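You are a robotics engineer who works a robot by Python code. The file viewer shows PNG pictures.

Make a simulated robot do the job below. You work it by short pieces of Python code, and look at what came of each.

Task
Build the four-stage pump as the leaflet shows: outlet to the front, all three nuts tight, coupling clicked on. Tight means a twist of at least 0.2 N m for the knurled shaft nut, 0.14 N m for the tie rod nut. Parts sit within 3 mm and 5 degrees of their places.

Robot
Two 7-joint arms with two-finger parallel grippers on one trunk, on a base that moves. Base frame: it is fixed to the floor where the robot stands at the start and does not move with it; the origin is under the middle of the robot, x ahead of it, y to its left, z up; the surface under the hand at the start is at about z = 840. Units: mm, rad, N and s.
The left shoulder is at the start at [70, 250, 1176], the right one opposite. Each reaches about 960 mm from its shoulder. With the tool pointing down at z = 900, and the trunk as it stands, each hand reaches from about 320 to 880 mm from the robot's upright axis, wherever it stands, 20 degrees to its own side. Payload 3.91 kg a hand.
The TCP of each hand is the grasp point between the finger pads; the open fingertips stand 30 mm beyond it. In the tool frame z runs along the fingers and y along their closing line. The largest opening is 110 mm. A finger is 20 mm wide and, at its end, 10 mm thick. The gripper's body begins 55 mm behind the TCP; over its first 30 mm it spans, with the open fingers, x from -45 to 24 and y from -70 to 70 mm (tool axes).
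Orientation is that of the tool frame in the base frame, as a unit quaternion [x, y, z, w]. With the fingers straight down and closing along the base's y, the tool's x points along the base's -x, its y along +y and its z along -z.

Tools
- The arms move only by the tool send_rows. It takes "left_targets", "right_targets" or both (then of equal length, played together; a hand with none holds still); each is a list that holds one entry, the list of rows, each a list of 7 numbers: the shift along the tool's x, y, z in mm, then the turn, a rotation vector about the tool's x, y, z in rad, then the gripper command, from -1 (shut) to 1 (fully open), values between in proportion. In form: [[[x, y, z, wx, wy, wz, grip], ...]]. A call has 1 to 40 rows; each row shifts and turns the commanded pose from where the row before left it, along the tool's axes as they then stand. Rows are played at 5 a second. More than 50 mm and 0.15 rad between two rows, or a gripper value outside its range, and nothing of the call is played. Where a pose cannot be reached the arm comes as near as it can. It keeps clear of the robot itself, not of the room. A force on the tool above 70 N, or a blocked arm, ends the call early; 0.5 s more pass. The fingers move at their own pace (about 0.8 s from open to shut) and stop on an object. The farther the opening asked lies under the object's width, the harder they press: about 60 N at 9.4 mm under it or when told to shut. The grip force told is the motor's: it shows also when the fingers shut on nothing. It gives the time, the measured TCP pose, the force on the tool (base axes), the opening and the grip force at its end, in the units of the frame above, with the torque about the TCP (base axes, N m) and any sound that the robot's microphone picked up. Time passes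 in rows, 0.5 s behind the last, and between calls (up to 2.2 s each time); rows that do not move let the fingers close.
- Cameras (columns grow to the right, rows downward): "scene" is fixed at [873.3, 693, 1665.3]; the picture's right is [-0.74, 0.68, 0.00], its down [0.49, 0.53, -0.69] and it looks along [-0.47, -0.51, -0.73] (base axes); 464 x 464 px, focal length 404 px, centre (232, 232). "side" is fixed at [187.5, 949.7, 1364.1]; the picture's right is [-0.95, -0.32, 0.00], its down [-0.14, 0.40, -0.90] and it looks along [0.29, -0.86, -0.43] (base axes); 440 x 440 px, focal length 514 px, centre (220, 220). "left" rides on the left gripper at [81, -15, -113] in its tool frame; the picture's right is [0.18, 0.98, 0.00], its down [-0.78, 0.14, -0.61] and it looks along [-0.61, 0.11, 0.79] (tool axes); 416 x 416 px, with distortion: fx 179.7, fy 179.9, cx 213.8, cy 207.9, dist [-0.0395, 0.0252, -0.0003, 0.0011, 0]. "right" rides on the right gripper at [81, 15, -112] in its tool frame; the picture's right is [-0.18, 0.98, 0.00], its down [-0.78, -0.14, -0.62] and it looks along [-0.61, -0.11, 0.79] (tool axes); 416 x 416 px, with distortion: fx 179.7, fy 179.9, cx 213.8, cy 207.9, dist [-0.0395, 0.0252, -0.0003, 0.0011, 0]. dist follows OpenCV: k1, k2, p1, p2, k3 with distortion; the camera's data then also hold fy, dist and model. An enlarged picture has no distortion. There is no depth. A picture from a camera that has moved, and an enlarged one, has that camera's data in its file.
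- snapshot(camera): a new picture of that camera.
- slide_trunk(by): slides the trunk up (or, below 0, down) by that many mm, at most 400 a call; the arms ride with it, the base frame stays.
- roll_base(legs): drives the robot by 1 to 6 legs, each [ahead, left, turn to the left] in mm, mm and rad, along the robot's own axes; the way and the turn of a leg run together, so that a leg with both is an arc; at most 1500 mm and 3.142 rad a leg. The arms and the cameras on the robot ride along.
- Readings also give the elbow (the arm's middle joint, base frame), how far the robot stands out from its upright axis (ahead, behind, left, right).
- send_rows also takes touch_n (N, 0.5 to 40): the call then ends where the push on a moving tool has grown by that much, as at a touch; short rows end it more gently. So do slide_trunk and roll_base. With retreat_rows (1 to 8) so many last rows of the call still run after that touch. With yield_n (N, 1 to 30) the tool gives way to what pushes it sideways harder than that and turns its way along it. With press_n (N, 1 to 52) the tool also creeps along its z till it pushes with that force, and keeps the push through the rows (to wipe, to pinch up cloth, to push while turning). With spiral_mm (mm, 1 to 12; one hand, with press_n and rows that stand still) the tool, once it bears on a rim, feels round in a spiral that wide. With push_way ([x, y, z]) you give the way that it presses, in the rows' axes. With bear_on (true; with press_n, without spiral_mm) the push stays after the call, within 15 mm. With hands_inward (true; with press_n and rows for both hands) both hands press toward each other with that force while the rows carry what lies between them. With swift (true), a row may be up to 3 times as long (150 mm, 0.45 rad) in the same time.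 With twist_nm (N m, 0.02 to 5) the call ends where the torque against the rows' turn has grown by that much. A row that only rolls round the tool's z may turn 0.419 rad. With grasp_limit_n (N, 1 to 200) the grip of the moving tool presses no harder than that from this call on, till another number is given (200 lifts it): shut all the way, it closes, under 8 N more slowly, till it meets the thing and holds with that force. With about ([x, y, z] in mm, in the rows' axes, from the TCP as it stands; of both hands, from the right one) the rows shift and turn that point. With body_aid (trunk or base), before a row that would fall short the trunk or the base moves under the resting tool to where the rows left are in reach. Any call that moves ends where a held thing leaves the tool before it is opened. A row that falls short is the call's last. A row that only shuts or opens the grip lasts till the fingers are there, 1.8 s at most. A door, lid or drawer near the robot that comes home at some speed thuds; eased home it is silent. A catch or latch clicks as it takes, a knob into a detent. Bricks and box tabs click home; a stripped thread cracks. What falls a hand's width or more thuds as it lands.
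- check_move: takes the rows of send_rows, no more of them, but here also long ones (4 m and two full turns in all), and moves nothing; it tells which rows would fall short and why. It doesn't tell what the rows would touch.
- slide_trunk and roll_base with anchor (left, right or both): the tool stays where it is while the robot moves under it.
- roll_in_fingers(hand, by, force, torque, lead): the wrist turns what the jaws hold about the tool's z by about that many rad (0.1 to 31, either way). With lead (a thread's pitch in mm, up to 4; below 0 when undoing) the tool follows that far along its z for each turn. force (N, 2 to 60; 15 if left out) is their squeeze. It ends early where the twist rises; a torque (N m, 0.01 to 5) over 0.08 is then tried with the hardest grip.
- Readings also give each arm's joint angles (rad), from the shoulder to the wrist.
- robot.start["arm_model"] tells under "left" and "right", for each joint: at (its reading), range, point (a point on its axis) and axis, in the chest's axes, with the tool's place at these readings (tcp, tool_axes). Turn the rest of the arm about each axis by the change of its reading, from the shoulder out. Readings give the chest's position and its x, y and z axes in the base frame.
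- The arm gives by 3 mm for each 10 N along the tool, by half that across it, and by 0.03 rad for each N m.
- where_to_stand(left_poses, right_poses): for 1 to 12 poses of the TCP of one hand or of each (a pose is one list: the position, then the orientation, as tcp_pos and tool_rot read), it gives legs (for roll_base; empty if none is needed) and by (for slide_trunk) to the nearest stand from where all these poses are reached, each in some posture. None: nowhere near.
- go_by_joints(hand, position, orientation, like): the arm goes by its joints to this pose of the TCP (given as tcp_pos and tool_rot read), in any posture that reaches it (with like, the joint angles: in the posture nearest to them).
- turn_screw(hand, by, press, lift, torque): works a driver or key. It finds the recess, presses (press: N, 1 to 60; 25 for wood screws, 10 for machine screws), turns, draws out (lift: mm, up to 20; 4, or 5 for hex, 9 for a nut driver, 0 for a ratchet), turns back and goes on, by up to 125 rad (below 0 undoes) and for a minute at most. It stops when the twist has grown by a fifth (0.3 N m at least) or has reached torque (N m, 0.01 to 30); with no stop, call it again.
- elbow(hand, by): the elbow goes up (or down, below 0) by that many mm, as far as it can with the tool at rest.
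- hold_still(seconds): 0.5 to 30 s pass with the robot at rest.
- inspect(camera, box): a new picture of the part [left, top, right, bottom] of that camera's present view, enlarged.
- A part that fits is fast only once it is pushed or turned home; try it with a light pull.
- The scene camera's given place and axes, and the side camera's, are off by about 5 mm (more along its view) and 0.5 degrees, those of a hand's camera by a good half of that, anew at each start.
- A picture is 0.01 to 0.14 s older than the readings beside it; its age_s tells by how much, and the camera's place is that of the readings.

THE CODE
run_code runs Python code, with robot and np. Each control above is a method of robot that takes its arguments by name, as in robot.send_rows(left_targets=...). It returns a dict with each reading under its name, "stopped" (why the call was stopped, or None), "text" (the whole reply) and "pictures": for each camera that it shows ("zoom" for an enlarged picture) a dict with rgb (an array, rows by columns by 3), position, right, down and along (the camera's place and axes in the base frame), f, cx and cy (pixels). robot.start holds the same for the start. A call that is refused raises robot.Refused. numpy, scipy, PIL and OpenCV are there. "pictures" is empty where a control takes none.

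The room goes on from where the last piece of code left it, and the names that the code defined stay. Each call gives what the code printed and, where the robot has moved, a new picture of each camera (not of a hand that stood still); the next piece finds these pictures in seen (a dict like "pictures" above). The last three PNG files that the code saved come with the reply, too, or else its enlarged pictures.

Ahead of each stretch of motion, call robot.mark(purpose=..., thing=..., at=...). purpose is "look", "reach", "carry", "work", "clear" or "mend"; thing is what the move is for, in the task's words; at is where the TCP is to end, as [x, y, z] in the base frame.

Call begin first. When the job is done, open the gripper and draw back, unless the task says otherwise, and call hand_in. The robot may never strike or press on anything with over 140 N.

Request:
begin()

```text
The code runs in /workdir/runs/start0.
t: 0.0
left_tcp_pos: [574.9, 411.4, 1279.9]
left_tool_rot: [0.0, 1.0, 0.0, 0.0]
left_ft_force: [0.3, 0.1, -0.1]
left_moment: [0.0, 0.03, -0.02]
left_opening: 110.2
left_grasp_force: 0.0
left_joint angles: [2.149, 0.963, -1.632, 1.452, -1.278, 2.012, -2.597]
left_elbow: [275.4, 569.2, 1308.7]
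right_tcp_pos: [423.9, -11.8, 1206.8]
right_tool_rot: [0.0, 1.0, -0.001, -0.001]
right_ft_force: [1.0, -0.8, 0.0]
right_moment: [0.03, -0.02, -0.02]
right_opening: 109.8
right_grasp_force: 0.1
right_joint angles: [1.7, 0.281, -1.084, 1.915, -1.255, 2.009, -1.407]
right_elbow: [454.5, -343.0, 1237.4]
trunk travel left (down, up): [-611.0, 329.0]
robot x, y, heading: [3.8, -0.7, -0.002]
stands out: [631.0, 290.0, 640.0, 417.0]
chest position: [5.3, 1.4, 1176.0]
chest axes: [[1.0, 0.0, -0.0038], [0.0, 1.0, -0.0013], [0.0038, 0.0013, 1.0]]
at 0 s; pictures: scene, right, left, side
```

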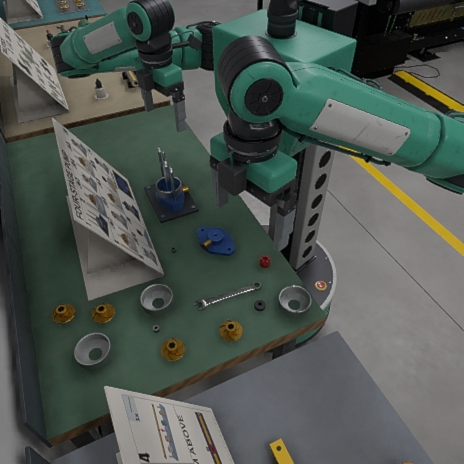

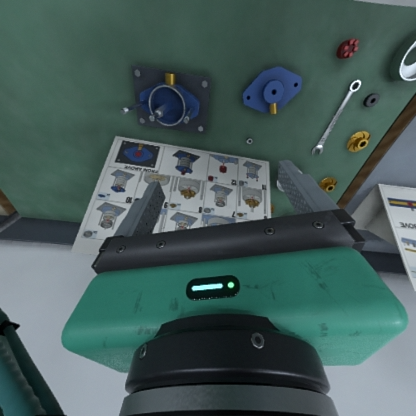

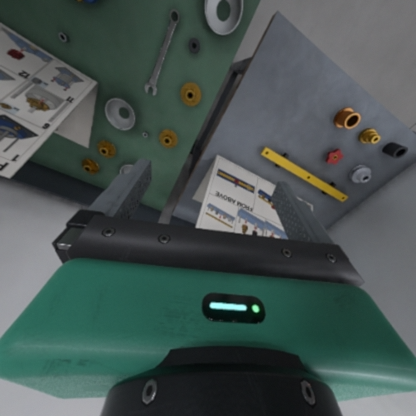

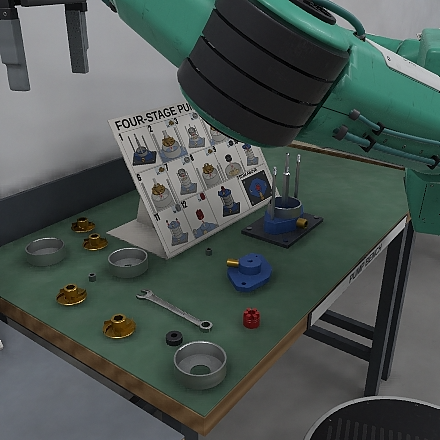

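```python
from PIL import Image
import cv2
print(robot.start.keys())
for k,v in robot.start['pictures'].items():
    print(k, {a:(b if a!='rgb' else b.shape) for a,b in v.items()})
def insp(cam,box,name=None,scale=1):
    r=robot.inspect(camera=cam,box=box)
    p=r['pictures']['zoom']
    if name:
        im=Image.fromarray(p['rgb'])
        if scale!=1: im=im.resize((int(im.width*scale),int(im.height*scale)),Image.LANCZOS)
        im.save(name)
    return p
p=insp('side',[100,95,280,275],'a.png',2)
print({a:(b if a!='rgb' else b.shape) for a,b in p.items()})
p=insp('right',[70,110,280,320],'b.png',2)
print({a:(b if a!='rgb' else b.shape) for a,b in p.items()})
print(robot.start['arm_model'])
```

```text
dict_keys(['stopped', 'text', 't', 'left_tcp_pos', 'left_tool_rot', 'left_ft_force', 'left_moment', 'left_opening', 'left_grasp_force', 'left_joint angles', 'left_elbow', 'right_tcp_pos', 'right_tool_rot', 'right_ft_force', 'right_moment', 'right_opening', 'right_grasp_force', 'right_joint angles', 'right_elbow', 'trunk travel left (down, up)', 'robot x, y, heading', 'stands out', 'chest position', 'chest axes', 'pictures', 'arm_model'])
scene {'position': array([ 873.3,  693. , 1665.3]), 'right': array([-0.737 ,  0.6759,  0.    ]), 'down': array([ 0.4902,  0.5344, -0.6885]), 'along': array([-0.4654, -0.5074, -0.7252]), 'f': 404.3, 'cx': 232.0, 'cy': 232.0, 'age_s': 0.104, 'rgb': (464, 464, 3)}
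right {'position': array([ 342.9,    2.4, 1318.9]), 'right': array([ 0.1782,  0.9839, -0.0026]), 'down': array([ 0.7763, -0.139 ,  0.615 ]), 'along': array([ 0.6047, -0.1116, -0.7886]), 'f': 179.7, 'cx': 213.8, 'cy': 207.9, 'fy': 179.9, 'dist': array([-0.0395,  0.0252, -0.0003,  0.0011,  0.    ]), 'model': 'radial', 'age_s': 0.125, 'rgb': (416, 416, 3)}
left {'position': array([ 493.3,  398.3, 1391.3]), 'right': array([-0.1791,  0.9839, -0.001 ]), 'down': array([0.776 , 0.1419, 0.6146]), 'along': array([ 0.6048,  0.1093, -0.7888]), 'f': 179.7, 'cx': 213.8, 'cy': 207.9, 'fy': 179.9, 'dist': array([-0.0395,  0.0252, -0.0003,  0.0011,  0.    ]), 'model': 'radial', 'age_s': 0.128, 'rgb': (416, 416, 3)}
side {'position': array([ 187.5,  949.7, 1364.1]), 'right': array([-0.9476, -0.3196,  0.    ]), 'down': array([-0.1362,  0.4038, -0.9046]), 'along': array([ 0.2891, -0.8572, -0.4262]), 'f': 514.0, 'cx': 220.0, 'cy': 220.0, 'age_s': 0.121, 'rgb': (440, 440, 3)}
{'position': array([ 187.5,  949.7, 1364.1]), 'right': array([-0.9476, -0.3196,  0.    ]), 'down': array([-0.1362,  0.4038, -0.9046]), 'along': array([ 0.2891, -0.8572, -0.4262]), 'f': 1256.5, 'cx': 293.3, 'cy': 305.6, 'age_s': 0.121, 'rgb': (440, 440, 3)}
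{'position': array([ 342.9,    2.4, 1318.9]), 'right': array([ 0.1782,  0.9839, -0.0026]), 'down': array([ 0.7763, -0.139 ,  0.615 ]), 'along': array([ 0.6047, -0.1116, -0.7886]), 'f': 350.2, 'cx': 285.3, 'cy': 193.7, 'age_s': 0.125, 'rgb': (416, 416, 3)}
{'left': {'at': [2.1478, 0.9629, -1.63188, 1.45229, -1.27828, 2.01254, -2.59618], 'range': [[-1.15192, 2.96706], [-0.40143, 2.56563], [-2.56563, 2.56563], [0.03491, 2.51327], [-2.86234, 2.86234], [-2.00713, 2.00713], [-3.00197, 3.00197]], 'point': [[65.5, 172.8, 0.8], [65.5, 248.4, 0.9], [122.8, 346.9, 38.7], [270.8, 565.2, 134.7], [369.7, 527.2, 191.1], [563.4, 409.1, 299.9], [563.8, 409.2, 244.9]], 'axis': [[0.0, -1.0, -0.0013], [-0.5487, -0.0011, 0.836], [-0.4774, -0.8205, -0.3145], [0.5059, 0.036, -0.8619], [-0.7698, 0.4696, -0.4322], [0.5185, 0.855, 0.0055], [-0.0073, -0.0019, 1.0]], 'slides': [False, False, False, False, False, False, False], 'tcp': [564.8, 409.5, 109.9], 'tool_axes': [[-1.0, -0.0002, -0.0073], [-0.0002, 1.0, 0.0019], [0.0073, 0.0019, -1.0]]}, 'right': {'at': [1.69943, 0.2817, -1.0842, 1.9155, -1.25559, 2.00957, -1.40656], 'range': [[-1.15192, 2.96706], [-0.40143, 2.56563], [-2.56563, 2.56563], [0.03491, 2.51327], [-2.86234, 2.86234], [-2.00713, 2.00713], [-3.00197, 3.00197]], 'point': [[65.5, -176.0, 0.4], [65.5, -251.6, 0.3], [179.7, -285.0, 15.4], [450.0, -345.9, 60.8], [451.3, -239.7, 116.9], [413.4, -15.2, 223.8], [413.8, -15.1, 168.8]], 'axis': [[0.0, -1.0, -0.0013], [0.1321, 0.0013, -0.9912], [0.9522, -0.2782, 0.1265], [-0.2456, -0.4503, 0.8584], [-0.1506, 0.8925, 0.4252], [-0.9866, -0.1632, -0.0068], [0.0067, 0.0015, -1.0]], 'slides': [False, False, False, False, False, False, False], 'tcp': [414.7, -14.9, 33.8], 'tool_axes': [[-1.0, 0.0003, -0.0067], [0.0003, 1.0, 0.0015], [0.0067, 0.0015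, -1.0]]}}
at 0 s; pictures: a.png, b.png
```

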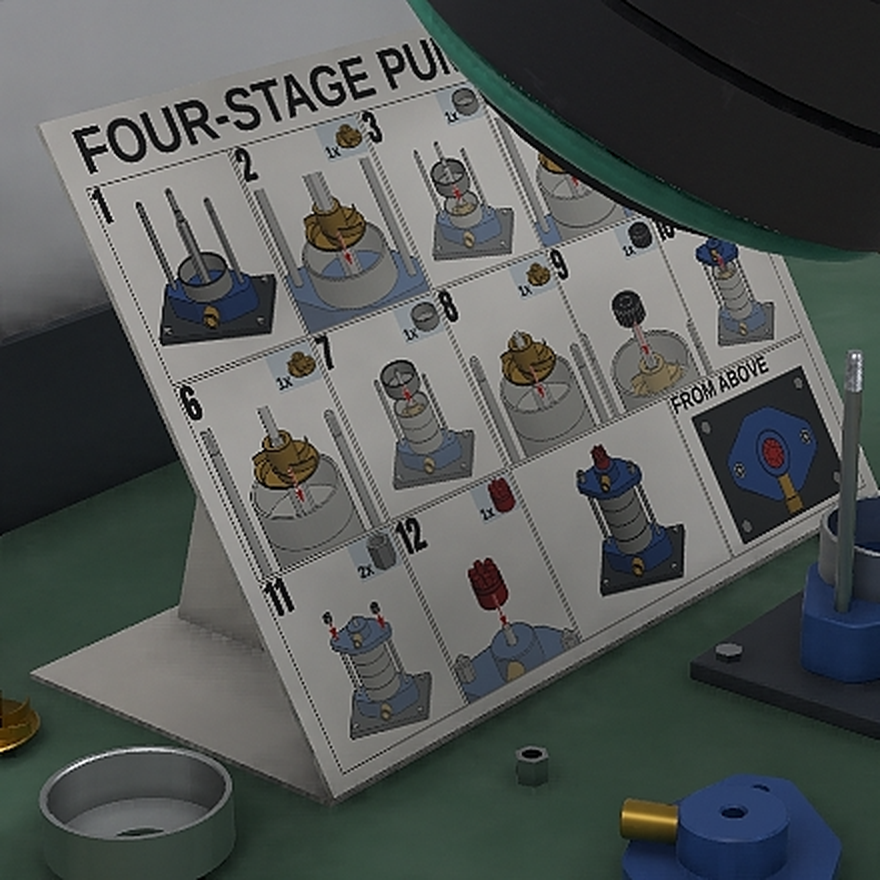

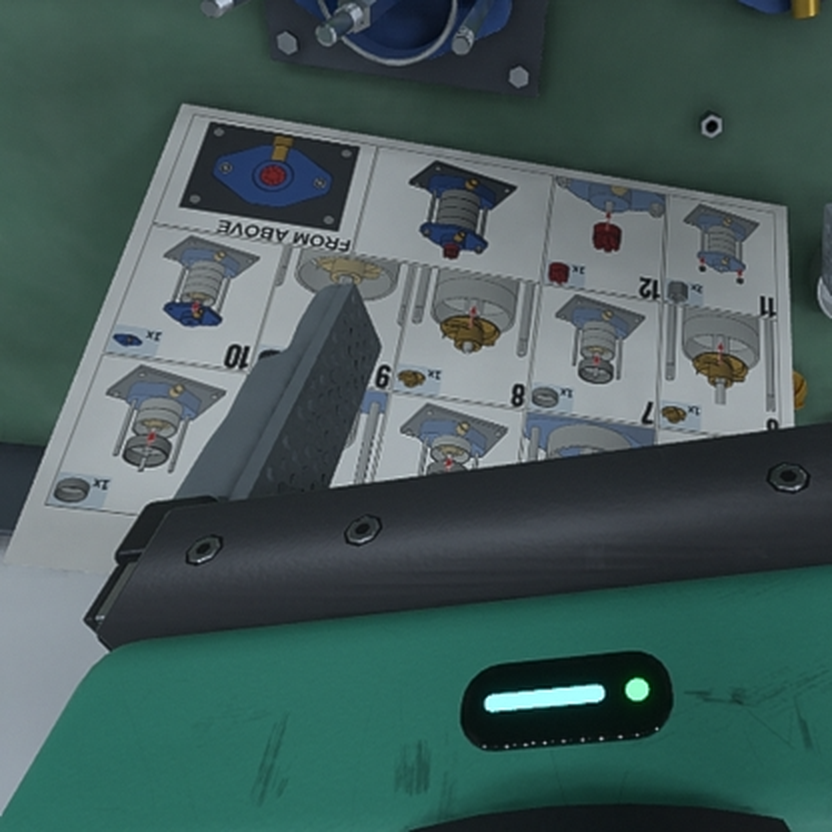

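```python
p=insp('side',[113,105,188,180],'a.png',2)
p=insp('side',[130,155,205,230],'b.png',2)
p=insp('side',[190,135,265,210],'c.png',2)
```

```text
at 0 s; pictures: a.png, b.png, c.png
```

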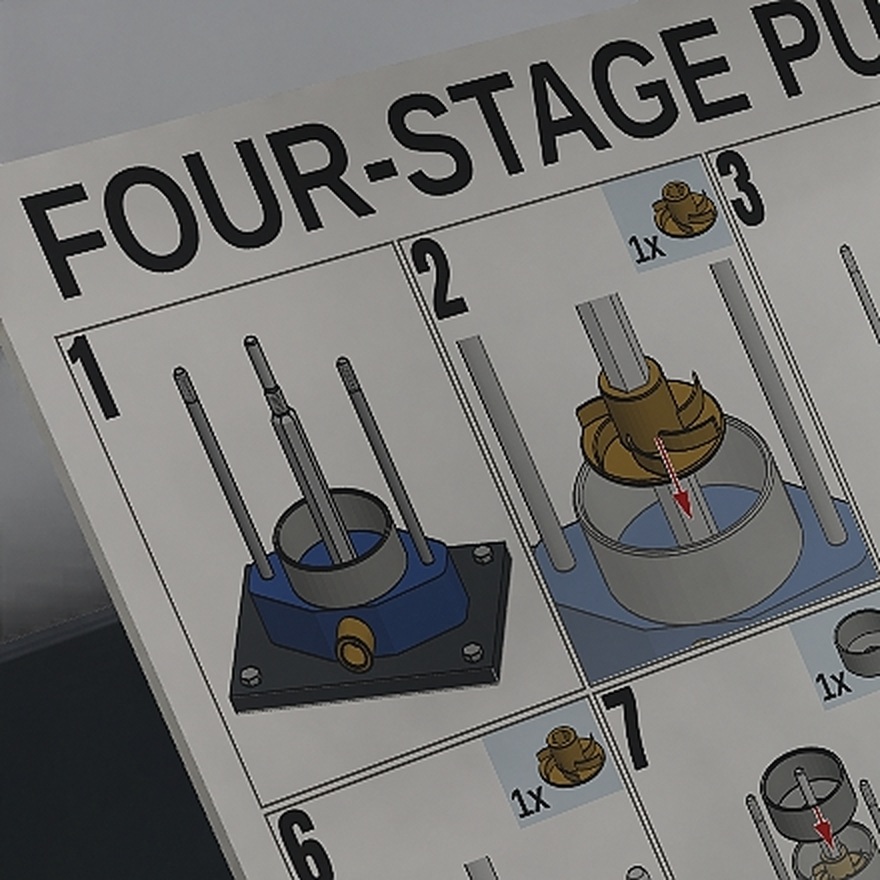

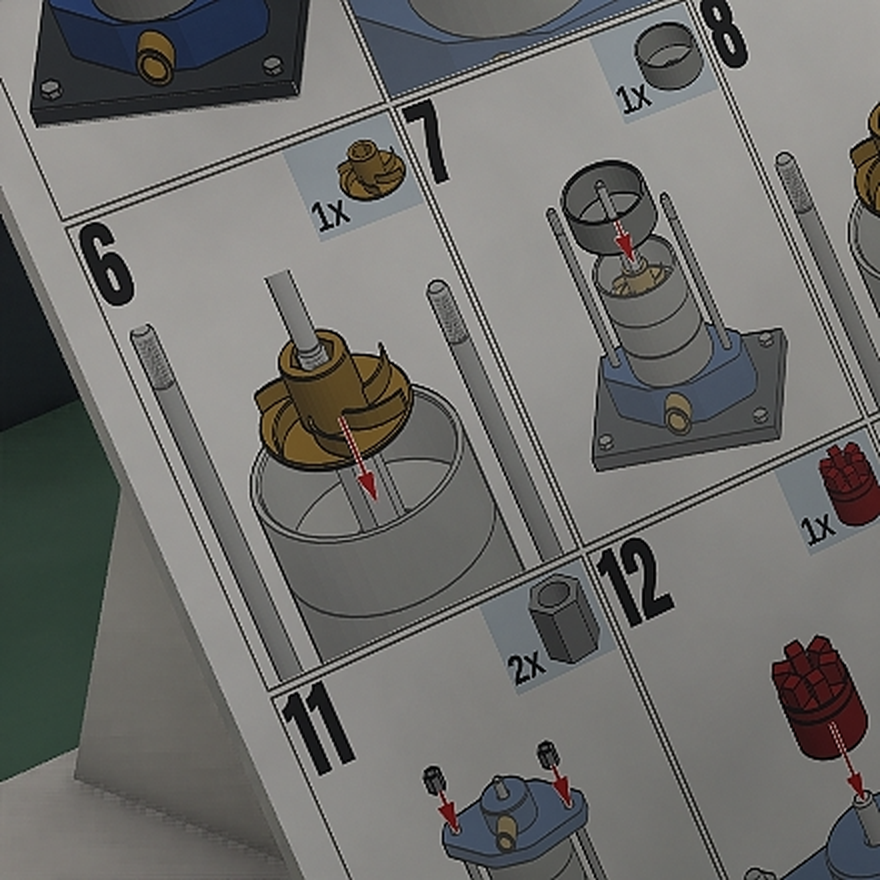

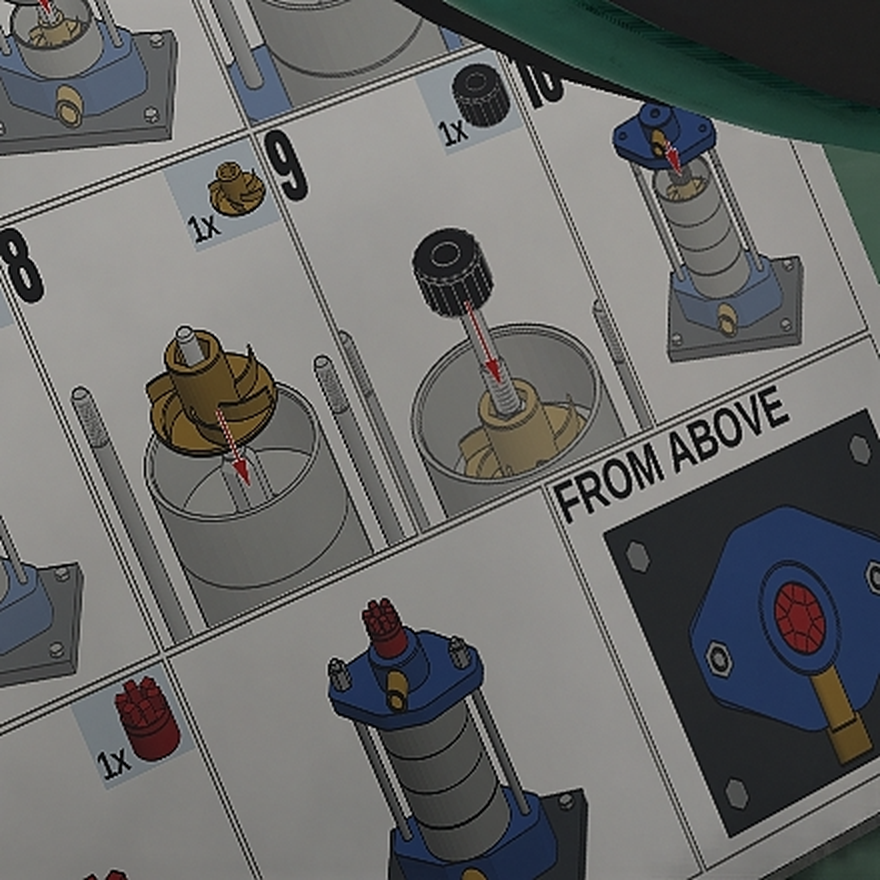

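```python
p=insp('side',[235,145,335,245],'a.png',2)
p=insp('scene',[130,140,210,220],'b.png',2)
p=insp('right',[115,50,215,150],'c.png',2)
```

```text
at 0 s; pictures: a.png, b.png, c.png
```

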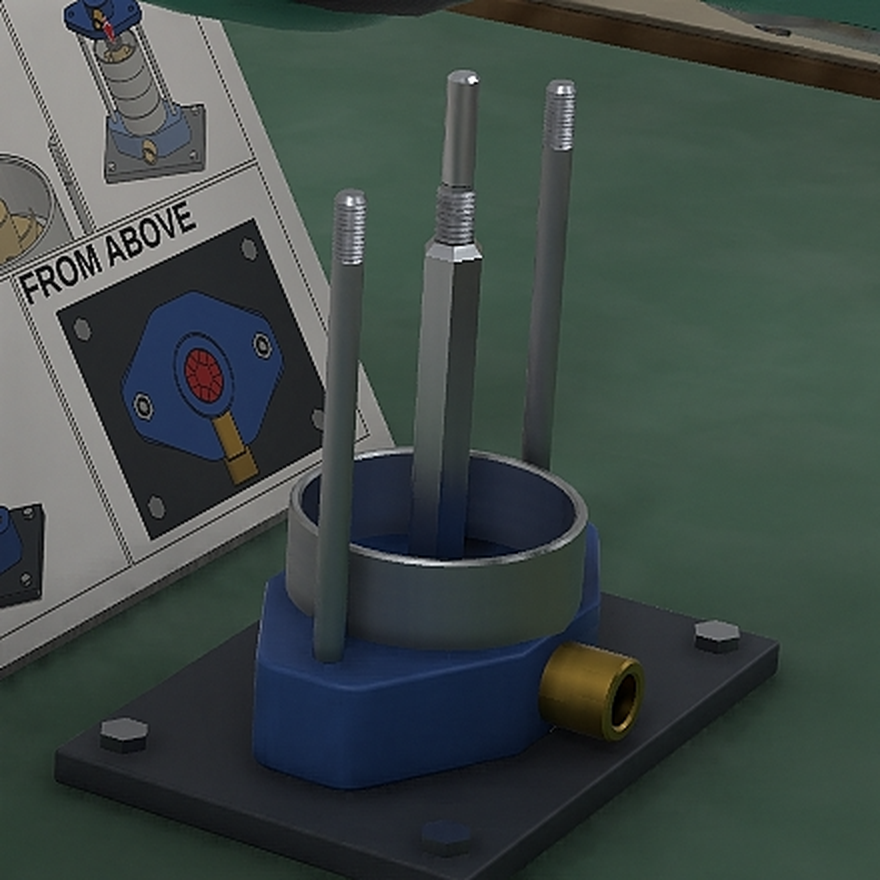

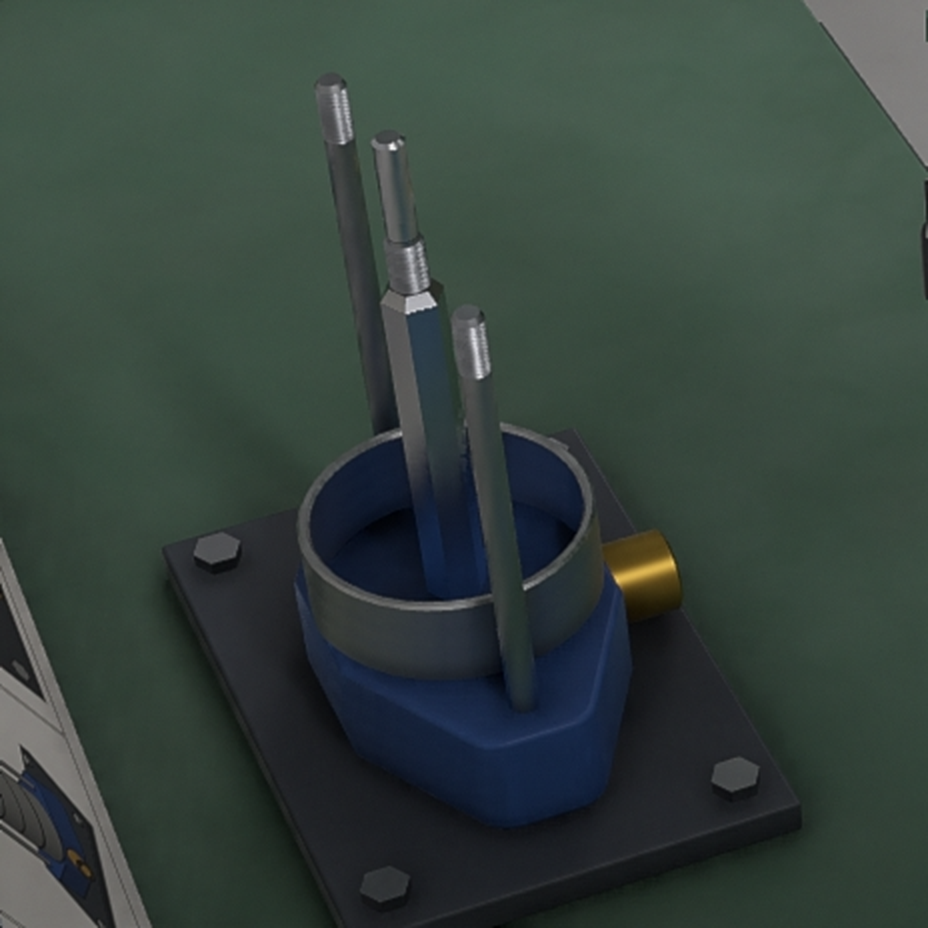

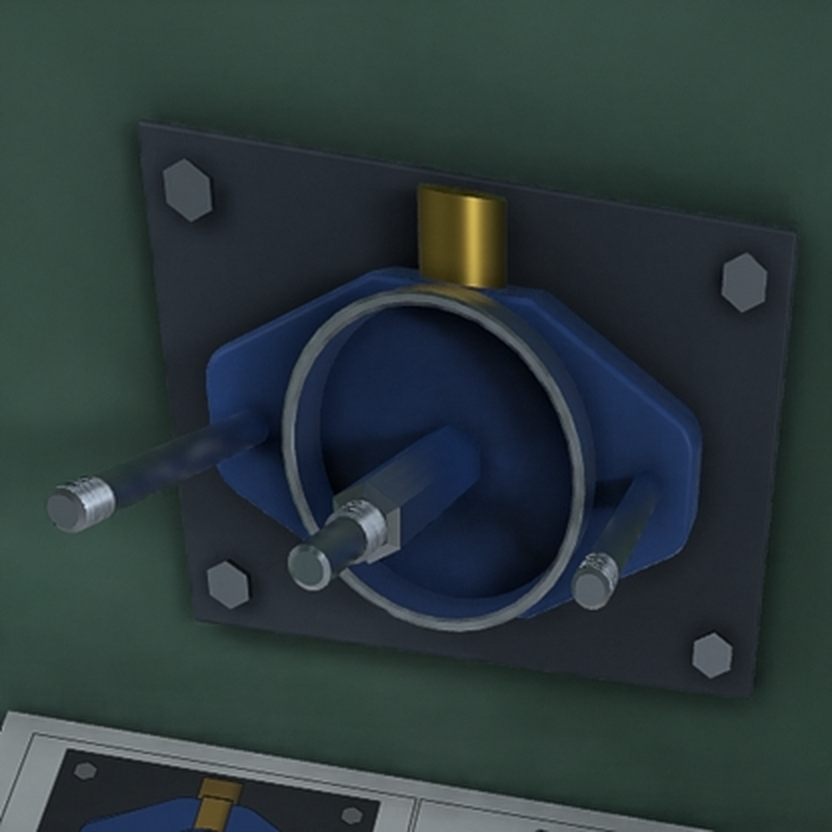

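```python
Z={}
Z['side_base']=insp('side',[235,145,335,245])
Z['scene_base']=insp('scene',[130,140,210,220])
Z['right_base']=insp('right',[115,50,215,150])
Z['s1']=insp('side',[15,195,155,335],'a.png',2)
Z['s2']=insp('side',[95,265,235,405],'b.png',2)
Z['s3']=insp('side',[195,240,285,330],'c.png',2)
```

```text
at 0 s; pictures: a.png, b.png, c.png
```

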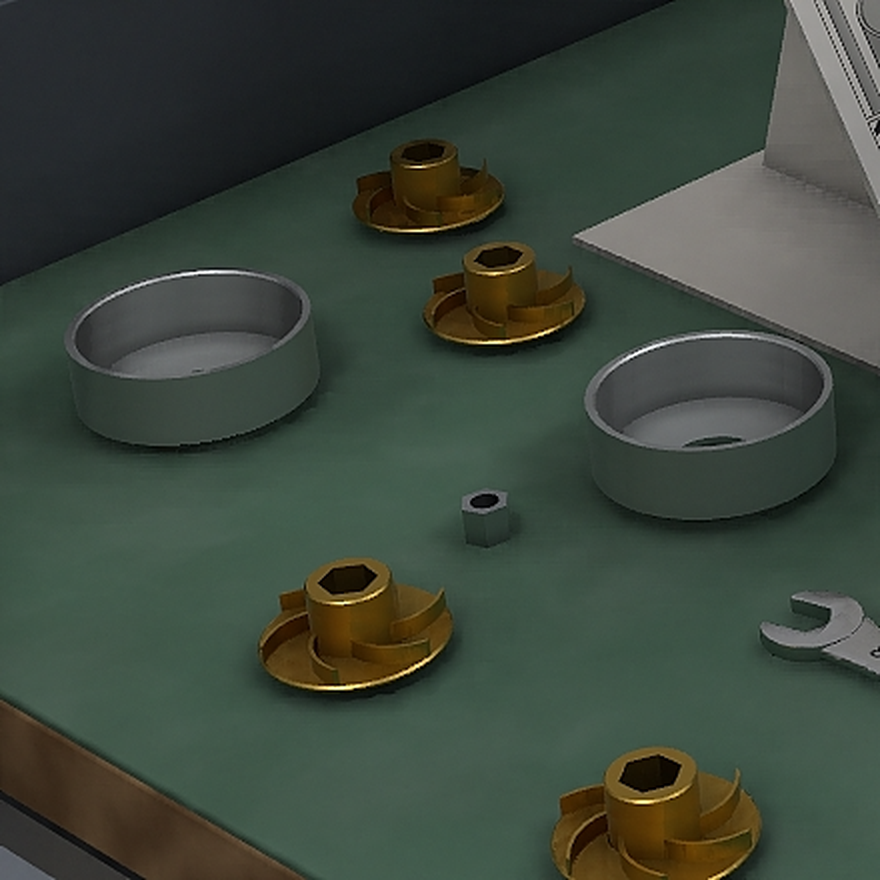

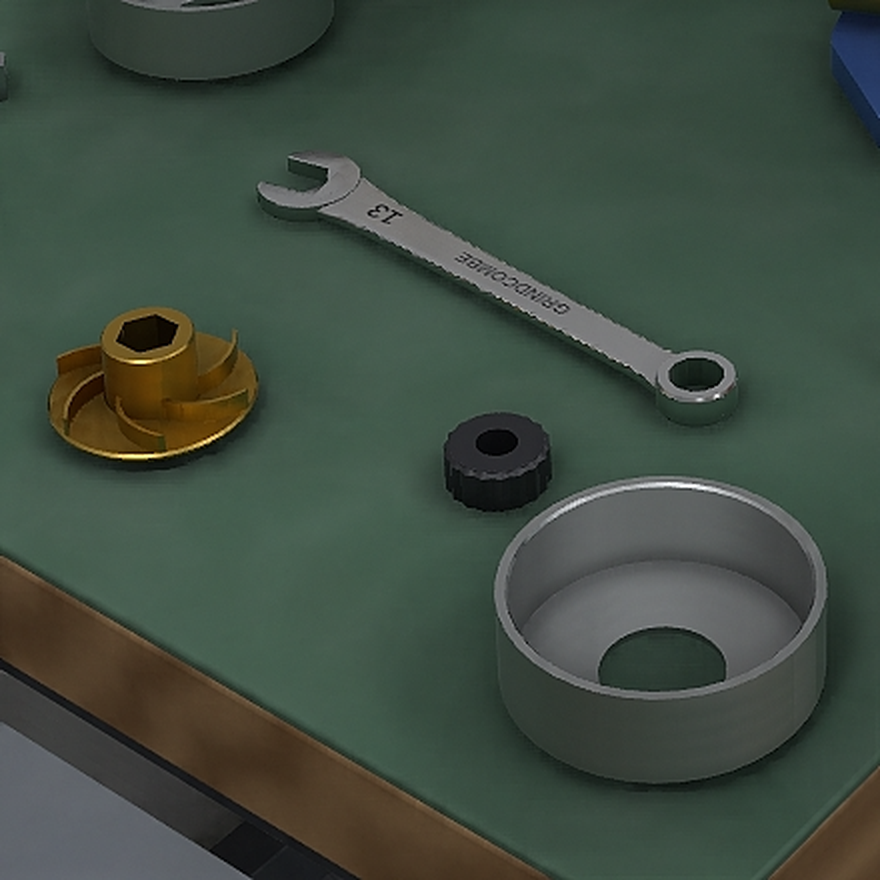

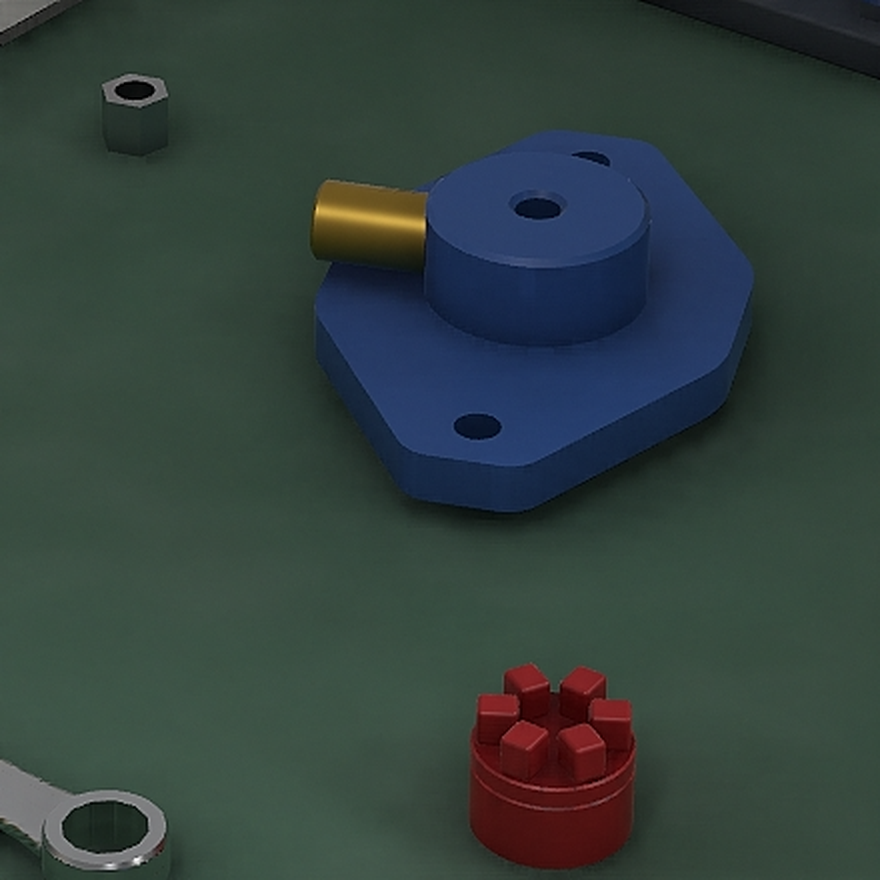

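```python
Z['c1']=insp('scene',[45,265,195,415],'a.png',2)
Z['c2']=insp('scene',[185,240,315,370],'b.png',2)
Z['c3']=insp('scene',[165,200,275,310],'c.png',2)
```

```text
at 0 s; pictures: a.png, b.png, c.png
```

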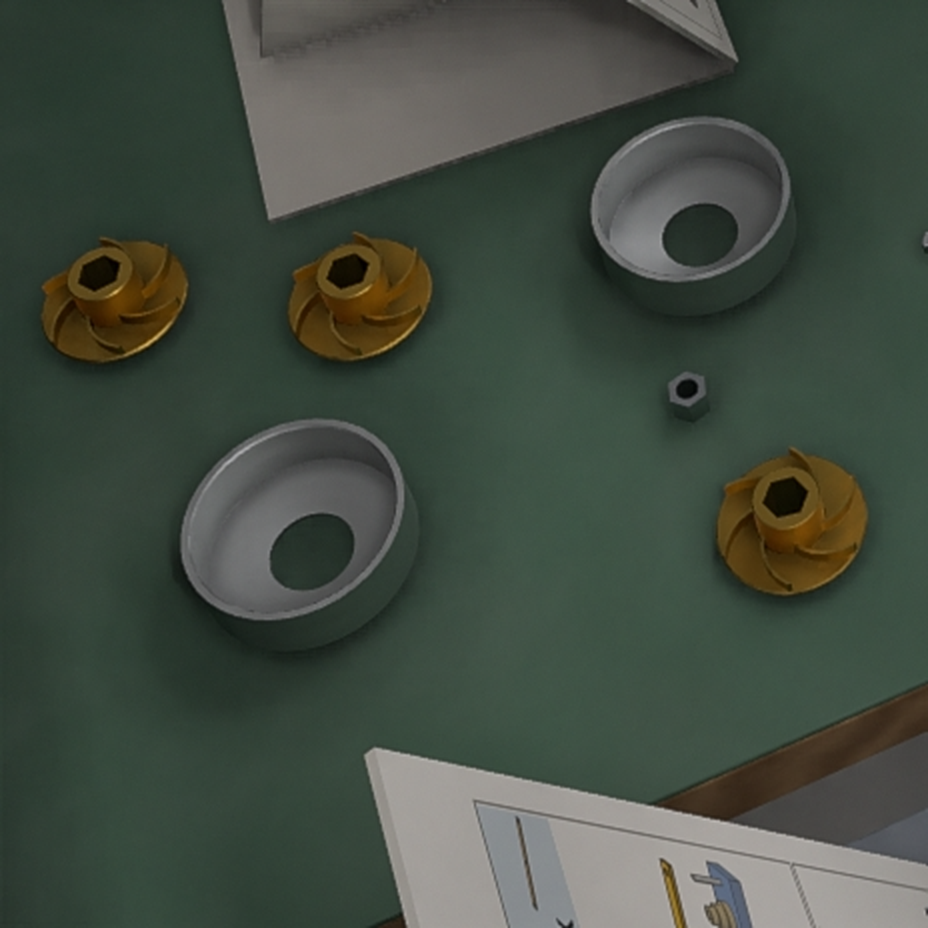

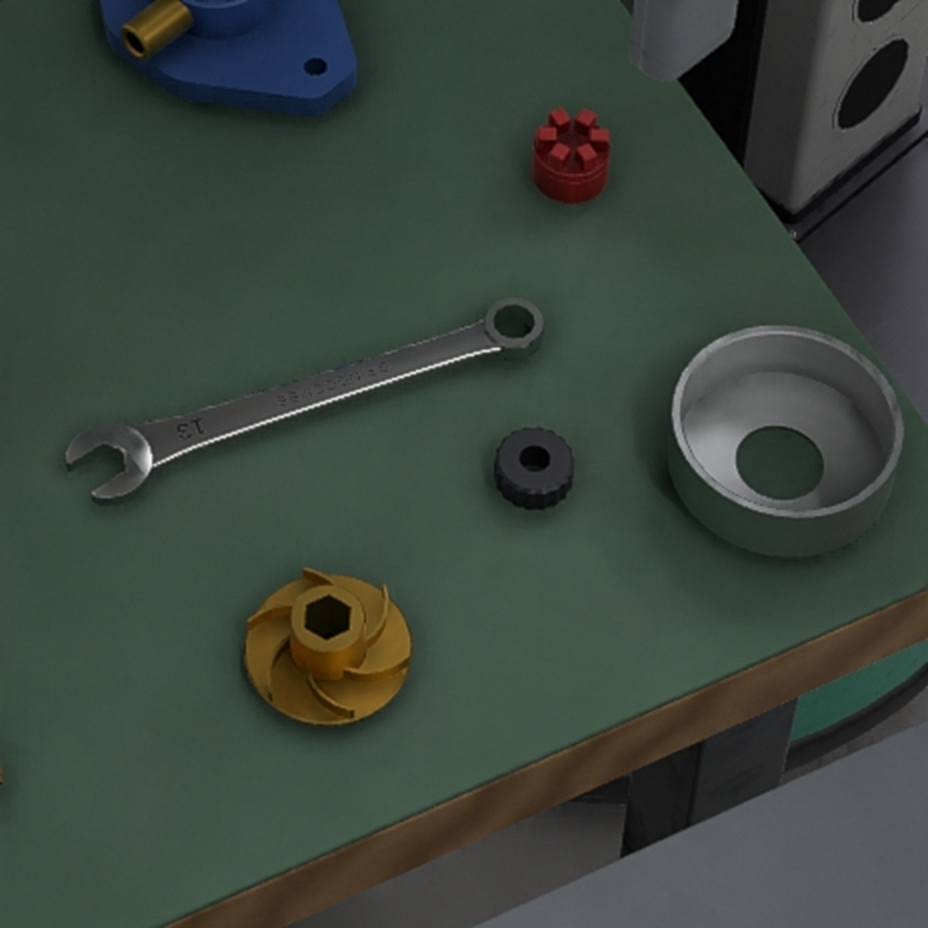

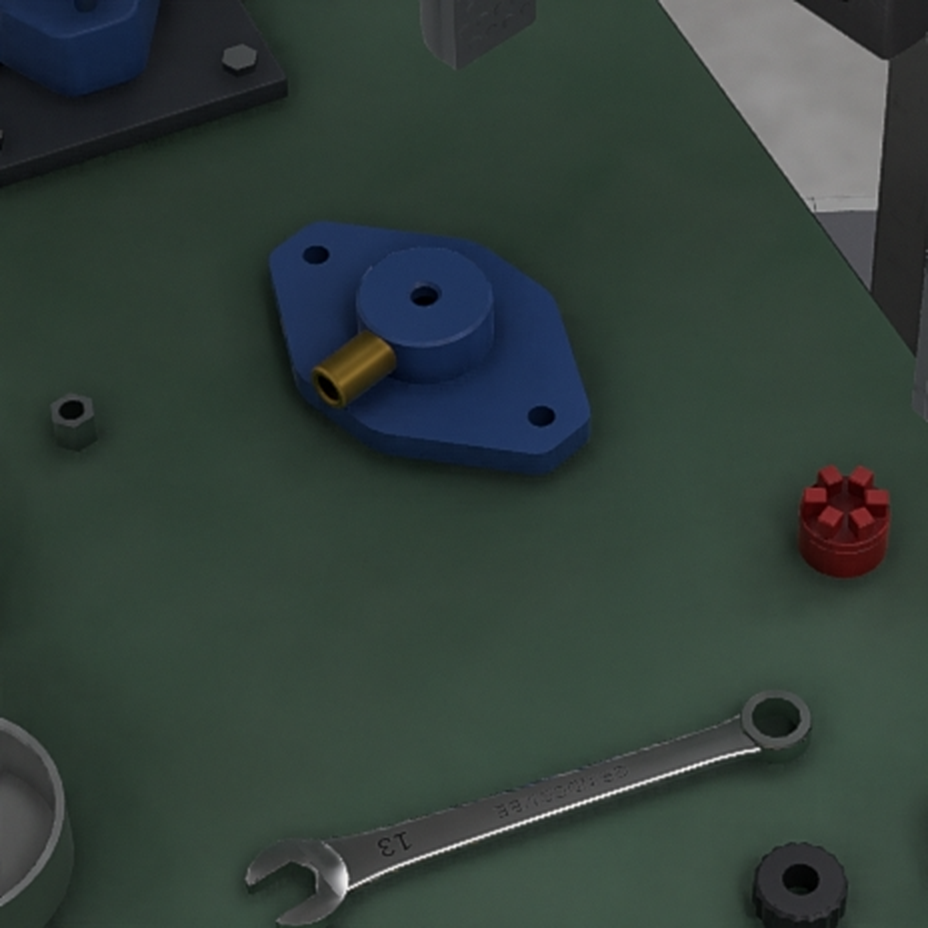

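```python
Z['l1']=insp('left',[70,70,210,210],'a.png',2)
Z['l2']=insp('left',[130,0,250,120],'b.png',2)
Z['r1']=insp('right',[230,30,370,170],'c.png',2)
```

```text
at 0 s; pictures: a.png, b.png, c.png
```

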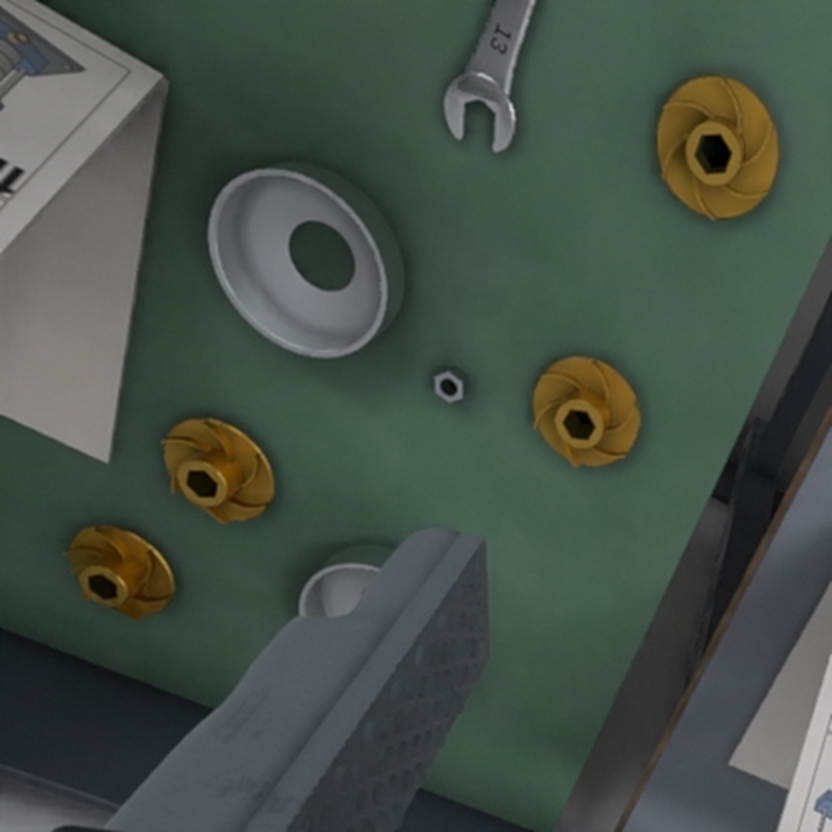

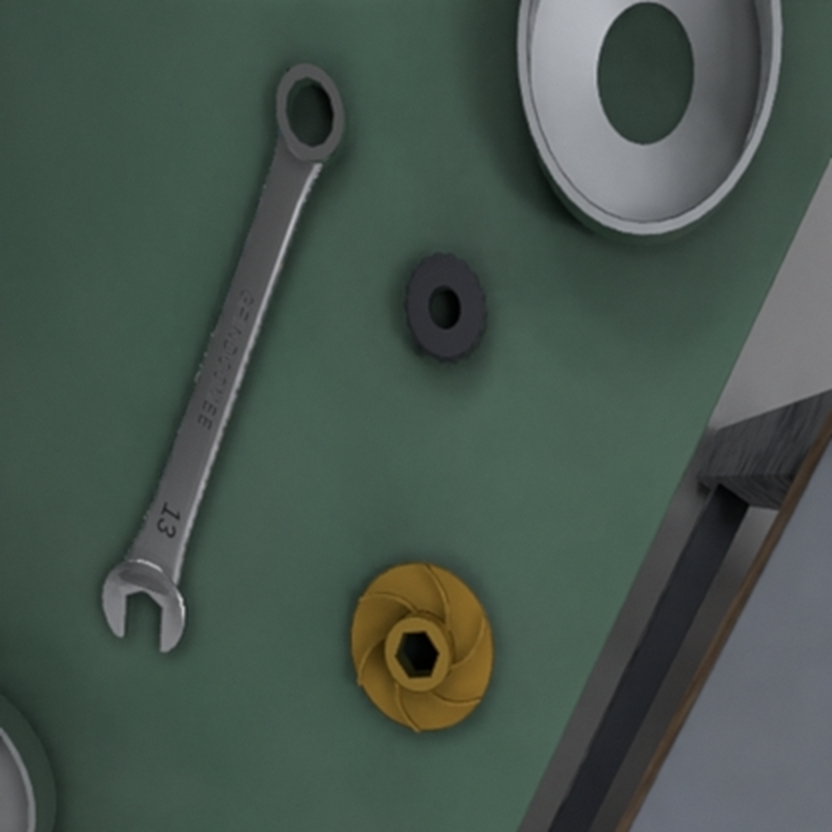

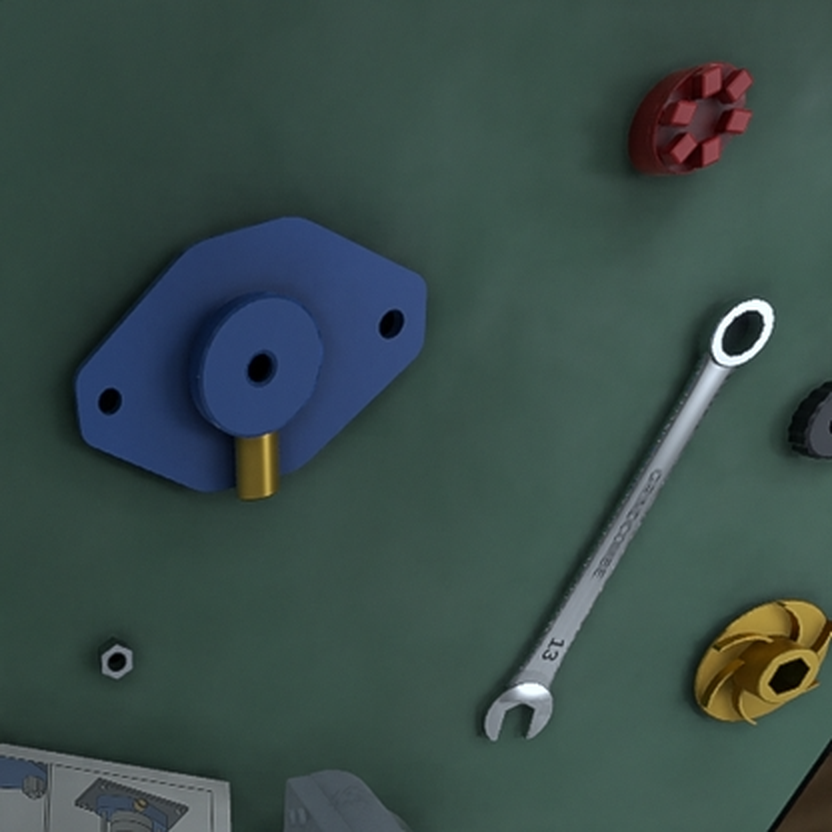

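```python
from scipy.spatial.transform import Rotation as Rot
from scipy.optimize import least_squares
np.set_printoptions(precision=2,suppress=True,linewidth=150)
def camR(p):
    M=np.array([p['right'],p['down'],p['along']]).T
    U,S,Vt=np.linalg.svd(M); return U@Vt
def ray(p,u,v):
    d=camR(p)@np.array([(u-p['cx'])/p['f'],(v-p['cy'])/p.get('fy',p['f']),1.0])
    return np.array(p['position'],float),d/np.linalg.norm(d)
def proj(p,X):
    c=(np.asarray(X,float)-p['position'])@camR(p)
    return np.stack([p['cx']+p['f']*c[...,0]/c[...,2],p['cy']+p.get('fy',p['f'])*c[...,1]/c[...,2]],-1)
def onz(p,u,v,z):
    o,d=ray(p,u,v); return o+d*(z-o[2])/d[2]
def tri(obs):
    A=np.zeros((3,3));b=np.zeros(3);rs=[]
    for p,u,v in obs:
        o,d=ray(p,u,v);M=np.eye(3)-np.outer(d,d);A+=M;b+=M@o;rs.append((o,M))
    X=np.linalg.solve(A,b)
    return X,np.array([np.linalg.norm(M@(X-o)) for o,M in rs])
OB={
'shaft':[('side_base',463,75),('scene_base',388,137),('right_base',309,568)],
'rodL':[('side_base',350,193),('scene_base',469,313),('right_base',592,588)],
'rodR':[('side_base',562,84),('scene_base',331,80),('right_base',66,510)],
'b++':[('side_base',124,730),('scene_base',385,884),('right_base',712,656)],
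'b-+':[('side_base',446,833),('scene_base',736,774),('right_base',744,282)],
'b--':[('side_base',717,631),('right_base',187,190)],
'b+-':[('scene_base',217,549),('right_base',227,585)],
'impA':[('s2',148,332),('c2',328,617),('l1',713,153),('l2',417,654),('r1',790,675)],
'impB':[('s1',348,579),('c1',786,497),('l1',579,424)],
'impC':[('s1',499,256),('c1',349,271),('l1',202,483)],
'impD':[('s1',424,153),('c1',99,273),('l1',103,587)],
'nut1':[('s3',135,90),('c3',72,409),('r1',117,661)],
'nut2':[('s1',485,500),('c1',687,388),('l1',449,387)],
'knurl':[('s2',497,441),('c2',535,458),('l2',445,307)],
'head':[('s3',538,205),('c3',425,294),('r1',262,367)],
'headh1':[('s3',477,426),('c3',541,416),('r1',391,324)],
'headh2':[('c3',316,255),('r1',110,401)],
'coup':[('s3',554,707),('c2',573,133),('r1',709,114)],
'ring':[('s2',697,373),('c2',514,322),('l2',310,112),('r1',743,332)],
'chA':[('s2',661,671),('c2',779,463),('l2',645,73)],
'chB':[('c1',700,235),('l1',322,256)],
}
for k,o in OB.items():
    X,r=tri([(Z[n],u/2,v/2) for n,u,v in o]); print(k,X,r)
print(onz(Z['c1'],312/2,552/2,842))
```

```text
shaft [ 388.81 -105.55 1019.05] [2.16 3.9  4.9 ]
rodL [ 404.41  -56.63 1003.29] [2.17 3.35 4.71]
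rodR [ 372.94 -153.68 1003.31] [2.38 4.32 5.02]
b++ [454.87 -52.51 855.33] [2.09 2.02 3.85]
b-+ [366.06 -24.07 855.6 ] [1.07 2.33 3.2 ]
b-- [ 320.94 -155.4   859.25] [1.27 1.27]
b+- [ 409.94 -190.51  849.71] [3.02 3.02]
impA [557.5  347.84 863.94] [6.66 2.3  2.94 2.78 1.21]
impB [683.5  295.86 865.88] [5.49 1.36 4.68]
impC [747.75 109.25 866.79] [5.08 1.2  5.68]
impD [817.11  45.85 866.61] [4.95 1.94 5.7 ]
nut1 [507.31  65.32 853.11] [2.97 1.38 3.85]
nut2 [680.99 230.24 854.38] [5.08 0.8  4.75]
knurl [463.05 346.48 853.75] [4.77 2.82 4.13]
head [404.89 118.63 873.96] [2.12 1.64 2.88]
headh1 [401.89 169.5  854.81] [2.44 1.72 2.37]
headh2 [407.22  66.84 854.76] [2.26 2.26]
coup [360.94 262.01 863.39] [3.28 2.32 1.94]
ring [426.41 300.07 849.57] [4.56 2.38 4.17 0.86]
chA [399.03 399.22 843.01] [5.27 3.46 4.08]
chB [632.93 165.69 834.15] [0.24 0.24]
[813.16 186.52 842.  ]
at 0 s; pictures: none, as the robot has not moved
```

```python
camof={'side_base':'side','scene_base':'scene','right_base':'right','s1':'side','s2':'side','s3':'side','c1':'scene','c2':'scene','c3':'scene','l1':'left','l2':'left','r1':'right'}
cams=['side','scene','left','right']
def corr(p,d):
    q=dict(p); R=Rot.from_rotvec(d[3:]).as_matrix()@camR(p)
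    q['position']=p['position']+d[:3]; q['right'],q['down'],q['along']=R.T
    return q
names=list(OB)
X0=np.array([tri([(Z[n],u/2,v/2) for n,u,v in OB[k]])[0] for k in names])
def res(x):
    D=dict(zip(cams,x[:24].reshape(4,6)));X=x[24:].reshape(-1,3)
    Q={n:corr(Z[n],D[c]) for n,c in camof.items()}
    r=[]
    for k,P in zip(names,X):
        for n,u,v in OB[k]:
            r+=list((proj(Q[n],P)-[u/2,v/2])/0.7)
    for c in cams:
        s=1 if c in('side','scene') else 0.55
        r+=list(D[c][:3]/(4*s))+list(D[c][3:]/(0.006*s))
    I=names.index
    for a,b in [('impA','impB'),('impA','impC'),('impA','impD'),('nut1','nut2'),('b++','b-+'),('b++','b--'),('b++','b+-'),('rodL','rodR'),('headh1','headh2'),('chA','chB')]:
        r.append((X[I(a),2]-X[I(b),2])/0.2)
    bm=(X[I('b++')]+X[I('b-+')]+X[I('b--')]+X[I('b+-')])/4
    r+=list((bm[:2]-X[I('shaft'),:2])/0.3)
    return np.array(r)
s=least_squares(res,np.r_[np.zeros(24),X0.ravel()],x_scale='jac')
D0=dict(zip(cams,s.x[:24].reshape(4,6)));P0=dict(zip(names,s.x[24:].reshape(-1,3)))
print(s.cost,len(s.fun))
for c in cams: print(c,D0[c][:3],np.degrees(D0[c][3:]))
for k in names: print(k,P0[k])
Z['s4']=insp('side',[0,0,110,110],'a.png',2)
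Z['c4']=insp('scene',[195,110,315,230],'b.png',2)
Z['c5']=insp('scene',[105,25,215,135],'c.png',2)
```

```text
14.790029640837345 160
side [-1.86 -6.42 -3.34] [ 0.2   0.08 -0.14]
scene [-0.94  6.57  2.32] [-0.23 -0.3  -0.53]
left [ 1.85  0.55 -3.1 ] [ 0.19 -0.    0.03]
right [-1.   -0.6   3.41] [ 0.1   0.17 -0.01]
shaft [ 383.33 -105.36 1015.88]
rodL [ 399.2   -55.96 1000.14]
rodR [ 367.22 -153.78 1000.13]
b++ [450.   -51.97 852.11]
b-+ [360.96 -22.87 852.1 ]
b-- [ 316.75 -159.01  852.13]
b+- [ 405.57 -187.83  852.06]
impA [556.33 350.19 862.71]
impB [681.07 296.5  862.69]
impC [744.91 108.98 862.75]
impD [814.06  45.22 862.7 ]
nut1 [503.04  66.6  850.66]
nut2 [678.4  230.6  850.68]
knurl [460.71 348.51 850.58]
head [400.46 121.01 871.22]
headh1 [397.64 172.23 852.28]
headh2 [403.79  69.24 852.28]
coup [357.14 265.9  861.5 ]
ring [424.26 303.04 847.6 ]
chA [396.93 401.72 840.02]
chB [632.34 172.46 840.01]
at 0 s; pictures: a.png, b.png, c.png
```

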